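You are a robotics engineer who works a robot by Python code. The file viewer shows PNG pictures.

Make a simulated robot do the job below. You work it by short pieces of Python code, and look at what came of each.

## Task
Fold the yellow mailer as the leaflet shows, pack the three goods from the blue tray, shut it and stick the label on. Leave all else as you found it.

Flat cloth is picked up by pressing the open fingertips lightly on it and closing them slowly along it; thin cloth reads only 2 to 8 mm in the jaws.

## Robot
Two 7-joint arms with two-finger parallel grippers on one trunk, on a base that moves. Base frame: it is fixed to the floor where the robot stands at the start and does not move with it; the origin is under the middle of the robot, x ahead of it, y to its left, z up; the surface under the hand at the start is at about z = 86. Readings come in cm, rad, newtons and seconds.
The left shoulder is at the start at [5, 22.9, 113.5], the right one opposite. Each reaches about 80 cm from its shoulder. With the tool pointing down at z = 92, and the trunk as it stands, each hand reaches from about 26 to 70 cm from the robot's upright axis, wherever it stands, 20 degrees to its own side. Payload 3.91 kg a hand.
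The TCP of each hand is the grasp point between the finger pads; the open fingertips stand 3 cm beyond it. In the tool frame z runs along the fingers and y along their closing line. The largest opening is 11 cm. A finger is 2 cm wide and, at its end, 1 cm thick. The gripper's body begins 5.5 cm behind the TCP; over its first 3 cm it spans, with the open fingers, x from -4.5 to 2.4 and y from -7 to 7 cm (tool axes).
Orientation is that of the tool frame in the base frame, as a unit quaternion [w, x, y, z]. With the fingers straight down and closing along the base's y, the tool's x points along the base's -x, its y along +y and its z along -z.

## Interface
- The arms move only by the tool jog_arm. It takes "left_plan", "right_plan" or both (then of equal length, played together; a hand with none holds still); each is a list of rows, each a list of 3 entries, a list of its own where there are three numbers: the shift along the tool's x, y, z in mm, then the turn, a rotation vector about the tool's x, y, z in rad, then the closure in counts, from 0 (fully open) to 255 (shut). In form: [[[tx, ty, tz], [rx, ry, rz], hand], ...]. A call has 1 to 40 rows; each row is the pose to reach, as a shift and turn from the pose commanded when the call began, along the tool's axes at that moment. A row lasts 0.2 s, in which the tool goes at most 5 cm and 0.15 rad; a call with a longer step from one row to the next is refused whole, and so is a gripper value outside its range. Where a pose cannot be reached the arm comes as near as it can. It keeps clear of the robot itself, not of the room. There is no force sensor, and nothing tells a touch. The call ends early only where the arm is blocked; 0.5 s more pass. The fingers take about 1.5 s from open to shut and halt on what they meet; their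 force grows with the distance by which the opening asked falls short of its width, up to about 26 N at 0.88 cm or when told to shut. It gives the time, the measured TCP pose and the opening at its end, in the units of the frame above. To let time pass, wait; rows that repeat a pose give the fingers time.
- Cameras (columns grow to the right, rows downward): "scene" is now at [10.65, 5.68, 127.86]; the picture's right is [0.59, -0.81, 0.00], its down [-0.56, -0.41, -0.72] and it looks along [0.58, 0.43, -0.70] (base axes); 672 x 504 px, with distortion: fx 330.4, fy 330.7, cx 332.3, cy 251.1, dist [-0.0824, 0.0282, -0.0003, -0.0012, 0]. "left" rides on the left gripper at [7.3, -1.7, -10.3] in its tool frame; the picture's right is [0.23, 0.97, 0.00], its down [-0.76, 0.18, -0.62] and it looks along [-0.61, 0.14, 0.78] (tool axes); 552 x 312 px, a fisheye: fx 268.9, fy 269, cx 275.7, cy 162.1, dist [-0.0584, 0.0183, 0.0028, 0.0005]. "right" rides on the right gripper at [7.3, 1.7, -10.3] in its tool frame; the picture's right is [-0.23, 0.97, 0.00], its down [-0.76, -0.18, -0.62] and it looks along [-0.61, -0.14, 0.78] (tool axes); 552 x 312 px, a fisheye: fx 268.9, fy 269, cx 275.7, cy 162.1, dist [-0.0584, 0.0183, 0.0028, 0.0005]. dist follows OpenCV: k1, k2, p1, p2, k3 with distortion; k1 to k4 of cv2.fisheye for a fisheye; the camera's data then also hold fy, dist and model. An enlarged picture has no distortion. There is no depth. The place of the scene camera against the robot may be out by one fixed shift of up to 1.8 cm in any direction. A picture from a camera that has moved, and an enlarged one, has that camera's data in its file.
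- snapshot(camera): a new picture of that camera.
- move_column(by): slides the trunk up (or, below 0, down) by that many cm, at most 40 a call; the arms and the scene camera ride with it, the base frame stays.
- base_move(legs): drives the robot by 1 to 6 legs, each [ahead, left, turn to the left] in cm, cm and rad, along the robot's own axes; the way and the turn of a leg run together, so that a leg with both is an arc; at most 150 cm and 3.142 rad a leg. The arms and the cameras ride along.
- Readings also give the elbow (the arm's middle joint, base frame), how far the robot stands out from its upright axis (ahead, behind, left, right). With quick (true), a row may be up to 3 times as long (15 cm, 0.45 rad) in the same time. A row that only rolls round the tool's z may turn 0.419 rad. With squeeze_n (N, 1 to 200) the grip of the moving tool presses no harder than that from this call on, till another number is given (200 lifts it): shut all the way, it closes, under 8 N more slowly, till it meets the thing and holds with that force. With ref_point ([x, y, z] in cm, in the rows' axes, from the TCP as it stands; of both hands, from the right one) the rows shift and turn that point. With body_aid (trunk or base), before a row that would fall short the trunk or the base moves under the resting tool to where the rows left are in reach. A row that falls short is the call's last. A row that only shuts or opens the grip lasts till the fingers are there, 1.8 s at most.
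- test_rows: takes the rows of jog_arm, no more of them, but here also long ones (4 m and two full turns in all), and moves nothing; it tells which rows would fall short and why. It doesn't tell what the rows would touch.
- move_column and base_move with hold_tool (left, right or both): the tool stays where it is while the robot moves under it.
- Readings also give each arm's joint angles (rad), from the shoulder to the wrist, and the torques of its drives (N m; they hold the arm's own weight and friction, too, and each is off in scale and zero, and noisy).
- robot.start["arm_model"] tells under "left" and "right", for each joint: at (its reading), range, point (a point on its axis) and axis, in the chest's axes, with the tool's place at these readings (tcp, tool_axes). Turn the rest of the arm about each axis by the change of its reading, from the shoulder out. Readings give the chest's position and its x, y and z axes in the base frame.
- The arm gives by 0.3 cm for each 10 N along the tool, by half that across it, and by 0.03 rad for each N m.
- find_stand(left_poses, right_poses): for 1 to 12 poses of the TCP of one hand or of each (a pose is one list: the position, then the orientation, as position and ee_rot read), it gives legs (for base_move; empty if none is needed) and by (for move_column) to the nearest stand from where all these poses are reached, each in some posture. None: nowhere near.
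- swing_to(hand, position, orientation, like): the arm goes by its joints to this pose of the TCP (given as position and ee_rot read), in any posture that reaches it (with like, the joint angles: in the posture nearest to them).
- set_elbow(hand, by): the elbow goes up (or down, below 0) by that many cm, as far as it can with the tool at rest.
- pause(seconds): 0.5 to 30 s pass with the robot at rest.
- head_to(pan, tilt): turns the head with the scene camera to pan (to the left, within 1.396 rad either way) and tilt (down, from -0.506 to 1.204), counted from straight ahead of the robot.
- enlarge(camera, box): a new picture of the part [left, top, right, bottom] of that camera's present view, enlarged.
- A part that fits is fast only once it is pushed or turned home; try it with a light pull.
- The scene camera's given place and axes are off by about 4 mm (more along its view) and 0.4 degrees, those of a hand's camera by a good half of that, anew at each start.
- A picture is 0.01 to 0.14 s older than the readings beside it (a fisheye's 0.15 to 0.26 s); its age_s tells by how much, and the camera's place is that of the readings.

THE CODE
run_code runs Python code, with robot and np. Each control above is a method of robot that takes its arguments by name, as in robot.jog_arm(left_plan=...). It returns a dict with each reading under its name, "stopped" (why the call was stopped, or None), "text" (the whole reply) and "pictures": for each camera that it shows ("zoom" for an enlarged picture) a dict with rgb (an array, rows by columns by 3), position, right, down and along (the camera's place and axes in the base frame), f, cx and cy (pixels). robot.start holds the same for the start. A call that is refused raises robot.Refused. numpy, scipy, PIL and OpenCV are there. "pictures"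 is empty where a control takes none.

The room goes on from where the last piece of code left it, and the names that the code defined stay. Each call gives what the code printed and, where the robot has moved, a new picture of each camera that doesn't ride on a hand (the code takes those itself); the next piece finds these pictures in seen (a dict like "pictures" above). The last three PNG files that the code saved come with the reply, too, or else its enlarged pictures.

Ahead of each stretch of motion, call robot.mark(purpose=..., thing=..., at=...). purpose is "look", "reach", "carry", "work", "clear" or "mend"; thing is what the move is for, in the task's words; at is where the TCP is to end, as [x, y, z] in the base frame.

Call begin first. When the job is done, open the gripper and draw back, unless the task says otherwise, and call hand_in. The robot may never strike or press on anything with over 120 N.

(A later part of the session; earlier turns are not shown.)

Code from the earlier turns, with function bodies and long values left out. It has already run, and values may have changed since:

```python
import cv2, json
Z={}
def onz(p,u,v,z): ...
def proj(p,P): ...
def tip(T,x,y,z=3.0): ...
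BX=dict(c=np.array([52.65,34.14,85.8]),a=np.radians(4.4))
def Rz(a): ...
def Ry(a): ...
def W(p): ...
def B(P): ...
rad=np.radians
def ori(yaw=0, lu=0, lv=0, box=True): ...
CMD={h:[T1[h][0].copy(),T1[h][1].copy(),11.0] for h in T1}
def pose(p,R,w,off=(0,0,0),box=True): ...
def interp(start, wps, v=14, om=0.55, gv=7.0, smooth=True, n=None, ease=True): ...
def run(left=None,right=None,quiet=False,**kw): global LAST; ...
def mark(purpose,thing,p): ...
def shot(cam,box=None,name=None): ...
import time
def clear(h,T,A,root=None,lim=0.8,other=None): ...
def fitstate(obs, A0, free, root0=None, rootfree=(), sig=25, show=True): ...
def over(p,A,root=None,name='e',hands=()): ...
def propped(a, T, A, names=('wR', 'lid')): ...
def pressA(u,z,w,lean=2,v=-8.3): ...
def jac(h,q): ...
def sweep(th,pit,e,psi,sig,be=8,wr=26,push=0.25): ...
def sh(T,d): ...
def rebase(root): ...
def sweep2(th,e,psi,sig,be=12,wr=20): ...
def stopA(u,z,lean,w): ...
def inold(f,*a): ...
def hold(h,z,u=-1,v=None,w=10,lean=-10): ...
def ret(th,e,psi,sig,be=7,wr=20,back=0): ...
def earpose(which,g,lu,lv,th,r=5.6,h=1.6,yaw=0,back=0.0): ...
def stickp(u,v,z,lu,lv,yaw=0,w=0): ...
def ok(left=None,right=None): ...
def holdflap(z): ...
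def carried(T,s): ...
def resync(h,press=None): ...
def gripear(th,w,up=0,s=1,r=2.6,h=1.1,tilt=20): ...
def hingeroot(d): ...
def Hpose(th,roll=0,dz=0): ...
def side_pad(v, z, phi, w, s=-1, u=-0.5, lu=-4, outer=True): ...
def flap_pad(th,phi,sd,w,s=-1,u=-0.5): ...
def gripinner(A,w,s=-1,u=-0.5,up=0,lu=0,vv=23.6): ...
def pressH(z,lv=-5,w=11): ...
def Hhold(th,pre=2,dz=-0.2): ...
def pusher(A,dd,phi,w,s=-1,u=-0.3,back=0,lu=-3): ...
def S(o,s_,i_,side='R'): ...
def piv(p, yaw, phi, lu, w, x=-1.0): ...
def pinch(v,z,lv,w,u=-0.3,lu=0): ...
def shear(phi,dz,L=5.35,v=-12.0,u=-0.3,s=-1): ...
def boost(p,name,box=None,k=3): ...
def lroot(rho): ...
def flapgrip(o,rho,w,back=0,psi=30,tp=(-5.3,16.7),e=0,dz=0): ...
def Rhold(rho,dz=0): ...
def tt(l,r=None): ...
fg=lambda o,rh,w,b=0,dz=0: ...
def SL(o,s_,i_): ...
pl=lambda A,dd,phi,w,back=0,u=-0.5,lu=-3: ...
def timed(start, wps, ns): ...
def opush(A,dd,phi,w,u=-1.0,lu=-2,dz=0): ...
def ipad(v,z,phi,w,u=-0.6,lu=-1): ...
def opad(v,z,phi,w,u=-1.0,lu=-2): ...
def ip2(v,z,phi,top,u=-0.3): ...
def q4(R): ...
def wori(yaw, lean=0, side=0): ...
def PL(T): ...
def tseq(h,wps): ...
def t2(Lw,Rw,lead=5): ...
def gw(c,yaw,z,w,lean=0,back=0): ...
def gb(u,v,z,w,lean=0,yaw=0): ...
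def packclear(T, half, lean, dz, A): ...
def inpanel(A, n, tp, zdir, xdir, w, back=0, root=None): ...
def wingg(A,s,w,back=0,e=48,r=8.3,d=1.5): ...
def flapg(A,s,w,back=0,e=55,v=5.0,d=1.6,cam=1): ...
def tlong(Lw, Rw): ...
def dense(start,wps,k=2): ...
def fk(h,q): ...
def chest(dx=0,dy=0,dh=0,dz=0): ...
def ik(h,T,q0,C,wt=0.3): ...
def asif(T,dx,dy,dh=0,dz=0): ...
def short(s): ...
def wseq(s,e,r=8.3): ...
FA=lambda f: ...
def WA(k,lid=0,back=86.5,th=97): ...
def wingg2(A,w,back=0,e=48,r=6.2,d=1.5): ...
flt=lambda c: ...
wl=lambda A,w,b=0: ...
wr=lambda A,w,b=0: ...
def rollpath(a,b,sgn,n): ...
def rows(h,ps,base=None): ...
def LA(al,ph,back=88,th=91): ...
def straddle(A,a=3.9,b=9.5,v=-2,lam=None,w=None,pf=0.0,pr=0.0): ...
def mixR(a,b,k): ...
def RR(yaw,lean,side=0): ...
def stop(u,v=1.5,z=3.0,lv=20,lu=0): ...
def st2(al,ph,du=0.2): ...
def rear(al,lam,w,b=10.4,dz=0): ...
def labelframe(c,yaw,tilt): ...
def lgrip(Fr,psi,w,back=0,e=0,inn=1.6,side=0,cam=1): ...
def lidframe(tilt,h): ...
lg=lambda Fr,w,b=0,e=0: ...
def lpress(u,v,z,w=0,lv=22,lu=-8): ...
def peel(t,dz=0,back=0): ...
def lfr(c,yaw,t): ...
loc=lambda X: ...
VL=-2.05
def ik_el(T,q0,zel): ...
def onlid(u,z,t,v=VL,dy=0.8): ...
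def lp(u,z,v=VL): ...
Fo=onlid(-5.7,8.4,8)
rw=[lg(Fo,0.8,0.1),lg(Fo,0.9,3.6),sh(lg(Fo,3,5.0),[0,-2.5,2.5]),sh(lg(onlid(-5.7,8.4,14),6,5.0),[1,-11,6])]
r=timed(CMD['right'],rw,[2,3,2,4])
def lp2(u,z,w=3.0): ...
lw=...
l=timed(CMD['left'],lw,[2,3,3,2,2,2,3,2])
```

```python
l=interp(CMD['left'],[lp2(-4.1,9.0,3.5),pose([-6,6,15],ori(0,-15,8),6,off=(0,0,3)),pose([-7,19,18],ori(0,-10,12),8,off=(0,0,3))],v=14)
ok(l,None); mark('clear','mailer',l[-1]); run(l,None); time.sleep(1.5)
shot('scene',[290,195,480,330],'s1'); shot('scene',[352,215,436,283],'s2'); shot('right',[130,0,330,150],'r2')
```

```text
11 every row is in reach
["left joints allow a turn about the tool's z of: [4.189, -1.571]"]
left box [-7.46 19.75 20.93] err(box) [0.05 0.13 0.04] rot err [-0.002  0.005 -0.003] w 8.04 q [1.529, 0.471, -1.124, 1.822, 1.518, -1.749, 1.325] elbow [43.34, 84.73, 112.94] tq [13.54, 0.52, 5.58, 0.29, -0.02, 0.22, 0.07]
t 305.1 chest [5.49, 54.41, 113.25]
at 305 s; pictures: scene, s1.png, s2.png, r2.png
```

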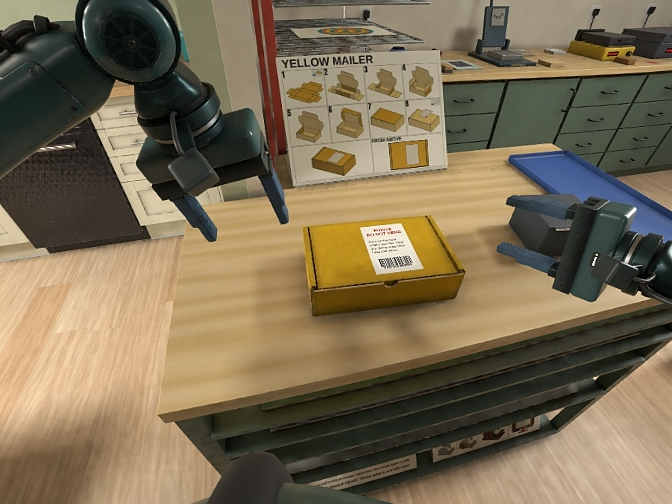

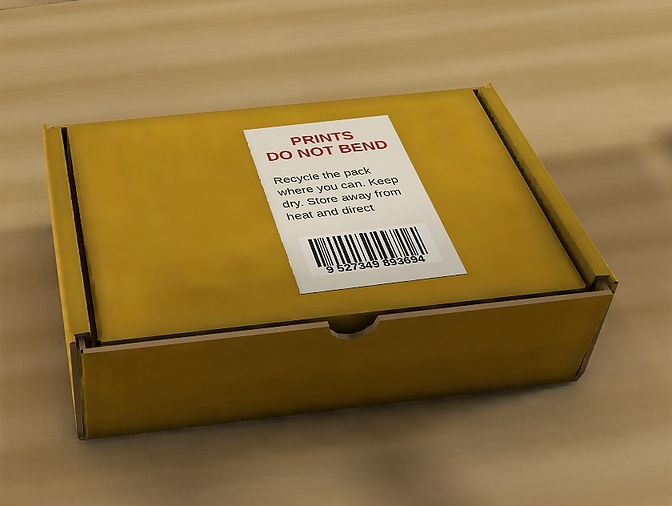

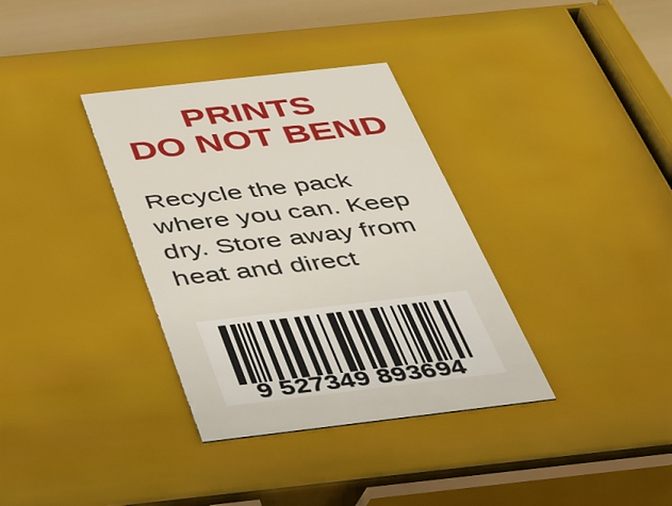

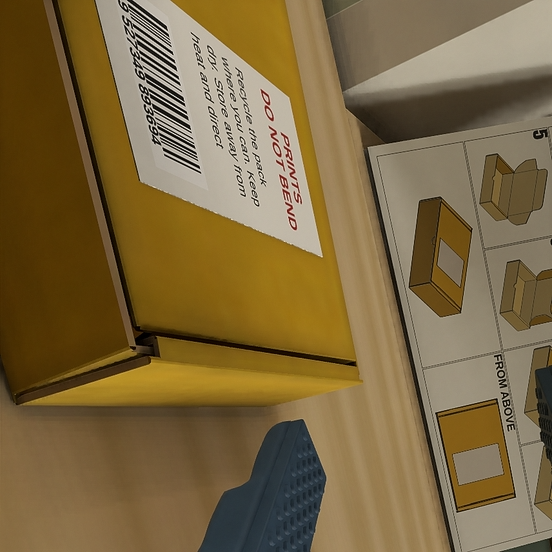

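```python
H=cv2.getPerspectiveTransform(np.float32([[67,127],[472,89],[585,289],[99,343]]),np.float32([[7.3,10.7],[7.3,-10.7],[-7.3,-10.7],[-7.3,10.7]]))
Q=cv2.perspectiveTransform(np.float32([[[243,130],[387,115],[467,273],[300,294]]]),H)[0]; d=Q[0]+Q[1]-Q[2]-Q[3]; print(Q.round(2),Q.mean(0).round(2),np.degrees(np.arctan2(d[1],d[0])).round(1))
a=sh(CMD['right'],[-1.5,-6,7]); a[2]=11; b=sh(CMD['left'],[-1.5,3,4]); b[2]=11
r=interp(CMD['right'],[a],v=12); l=interp(CMD['left'],[b],n=len(r))
ok(l,r); mark('clear','mailer',a); run(l,r); time.sleep(2)
p=shot('scene',None,'s0'); shot('scene',[280,120,672,335],'s1')
print('dispenser foot',onz(Z['g2'],207,487,86).round(1),'-> now at px',proj(Z['s1'],onz(Z['g2'],207,487,86)).round(0),'tray far corner px',proj(Z['s1'],np.array([[87,-20,87.9]])).round(0))
```

```text
[[ 5.73  1.89]
 [ 5.83 -5.66]
 [-5.61 -5.94]
 [-5.78  1.69]] [ 0.04 -2.  ] 1.2
5 every row is in reach
["left joints allow a turn about the tool's z of: [4.189, -1.571]", "right joints allow a turn about the tool's z of: [3.84, -2.793]"]
left box [-8.87 22.59 24.86] err(box) [ 0.14 -0.03 -0.03] rot err [-0.002  0.005 -0.003] w 10.98 q [1.662, 0.571, -1.145, 1.861, 1.67, -1.754, 1.321] elbow [42.32, 87.62, 116.3] tq [12.51, -0.51, 5.17, -0.83, -0.11, 0.23, 0.08]
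right box [-11.42 -22.97  22.77] err(box) [ 0.05 -0.15  0.04] rot err [ 0.002  0.002 -0.   ] w 10.99 q [0.058, 2.365, -0.73, 2.155, -1.861, -0.798, -0.902] elbow [4.6, 8.35, 134.38] tq [4.58, 6.02, 2.79, -3.39, 0.7, -1.06, 0.14]
t 306.6 chest [5.49, 54.41, 113.23]
dispenser foot [51.9  1.8 86. ] -> now at px [[419. 303.]] tray far corner px [[387. 138.]]
at 307 s; pictures: scene, s0.png, s1.png
```

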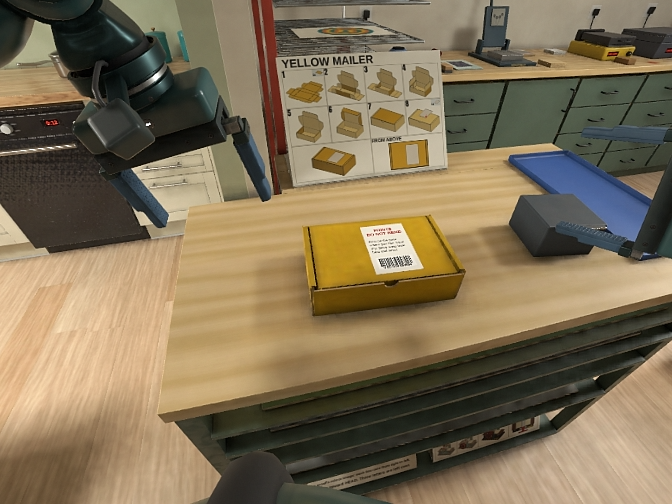

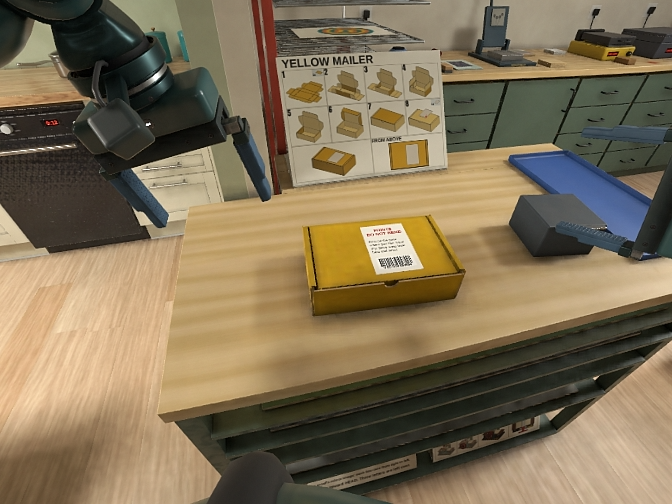

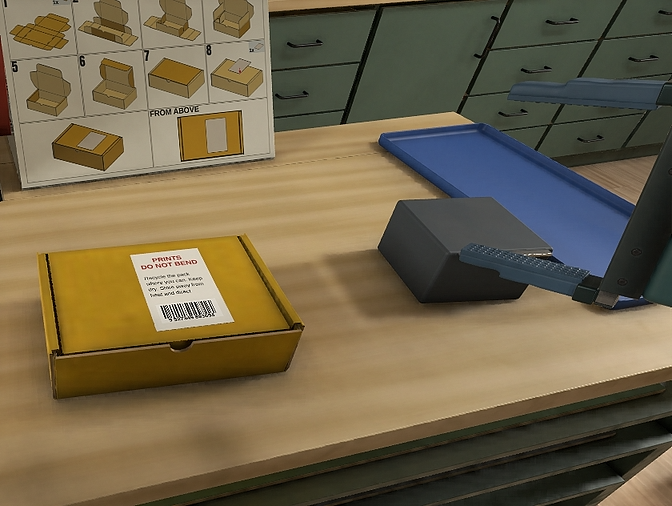

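Request:
hand_in()

```text
Handed in.
```

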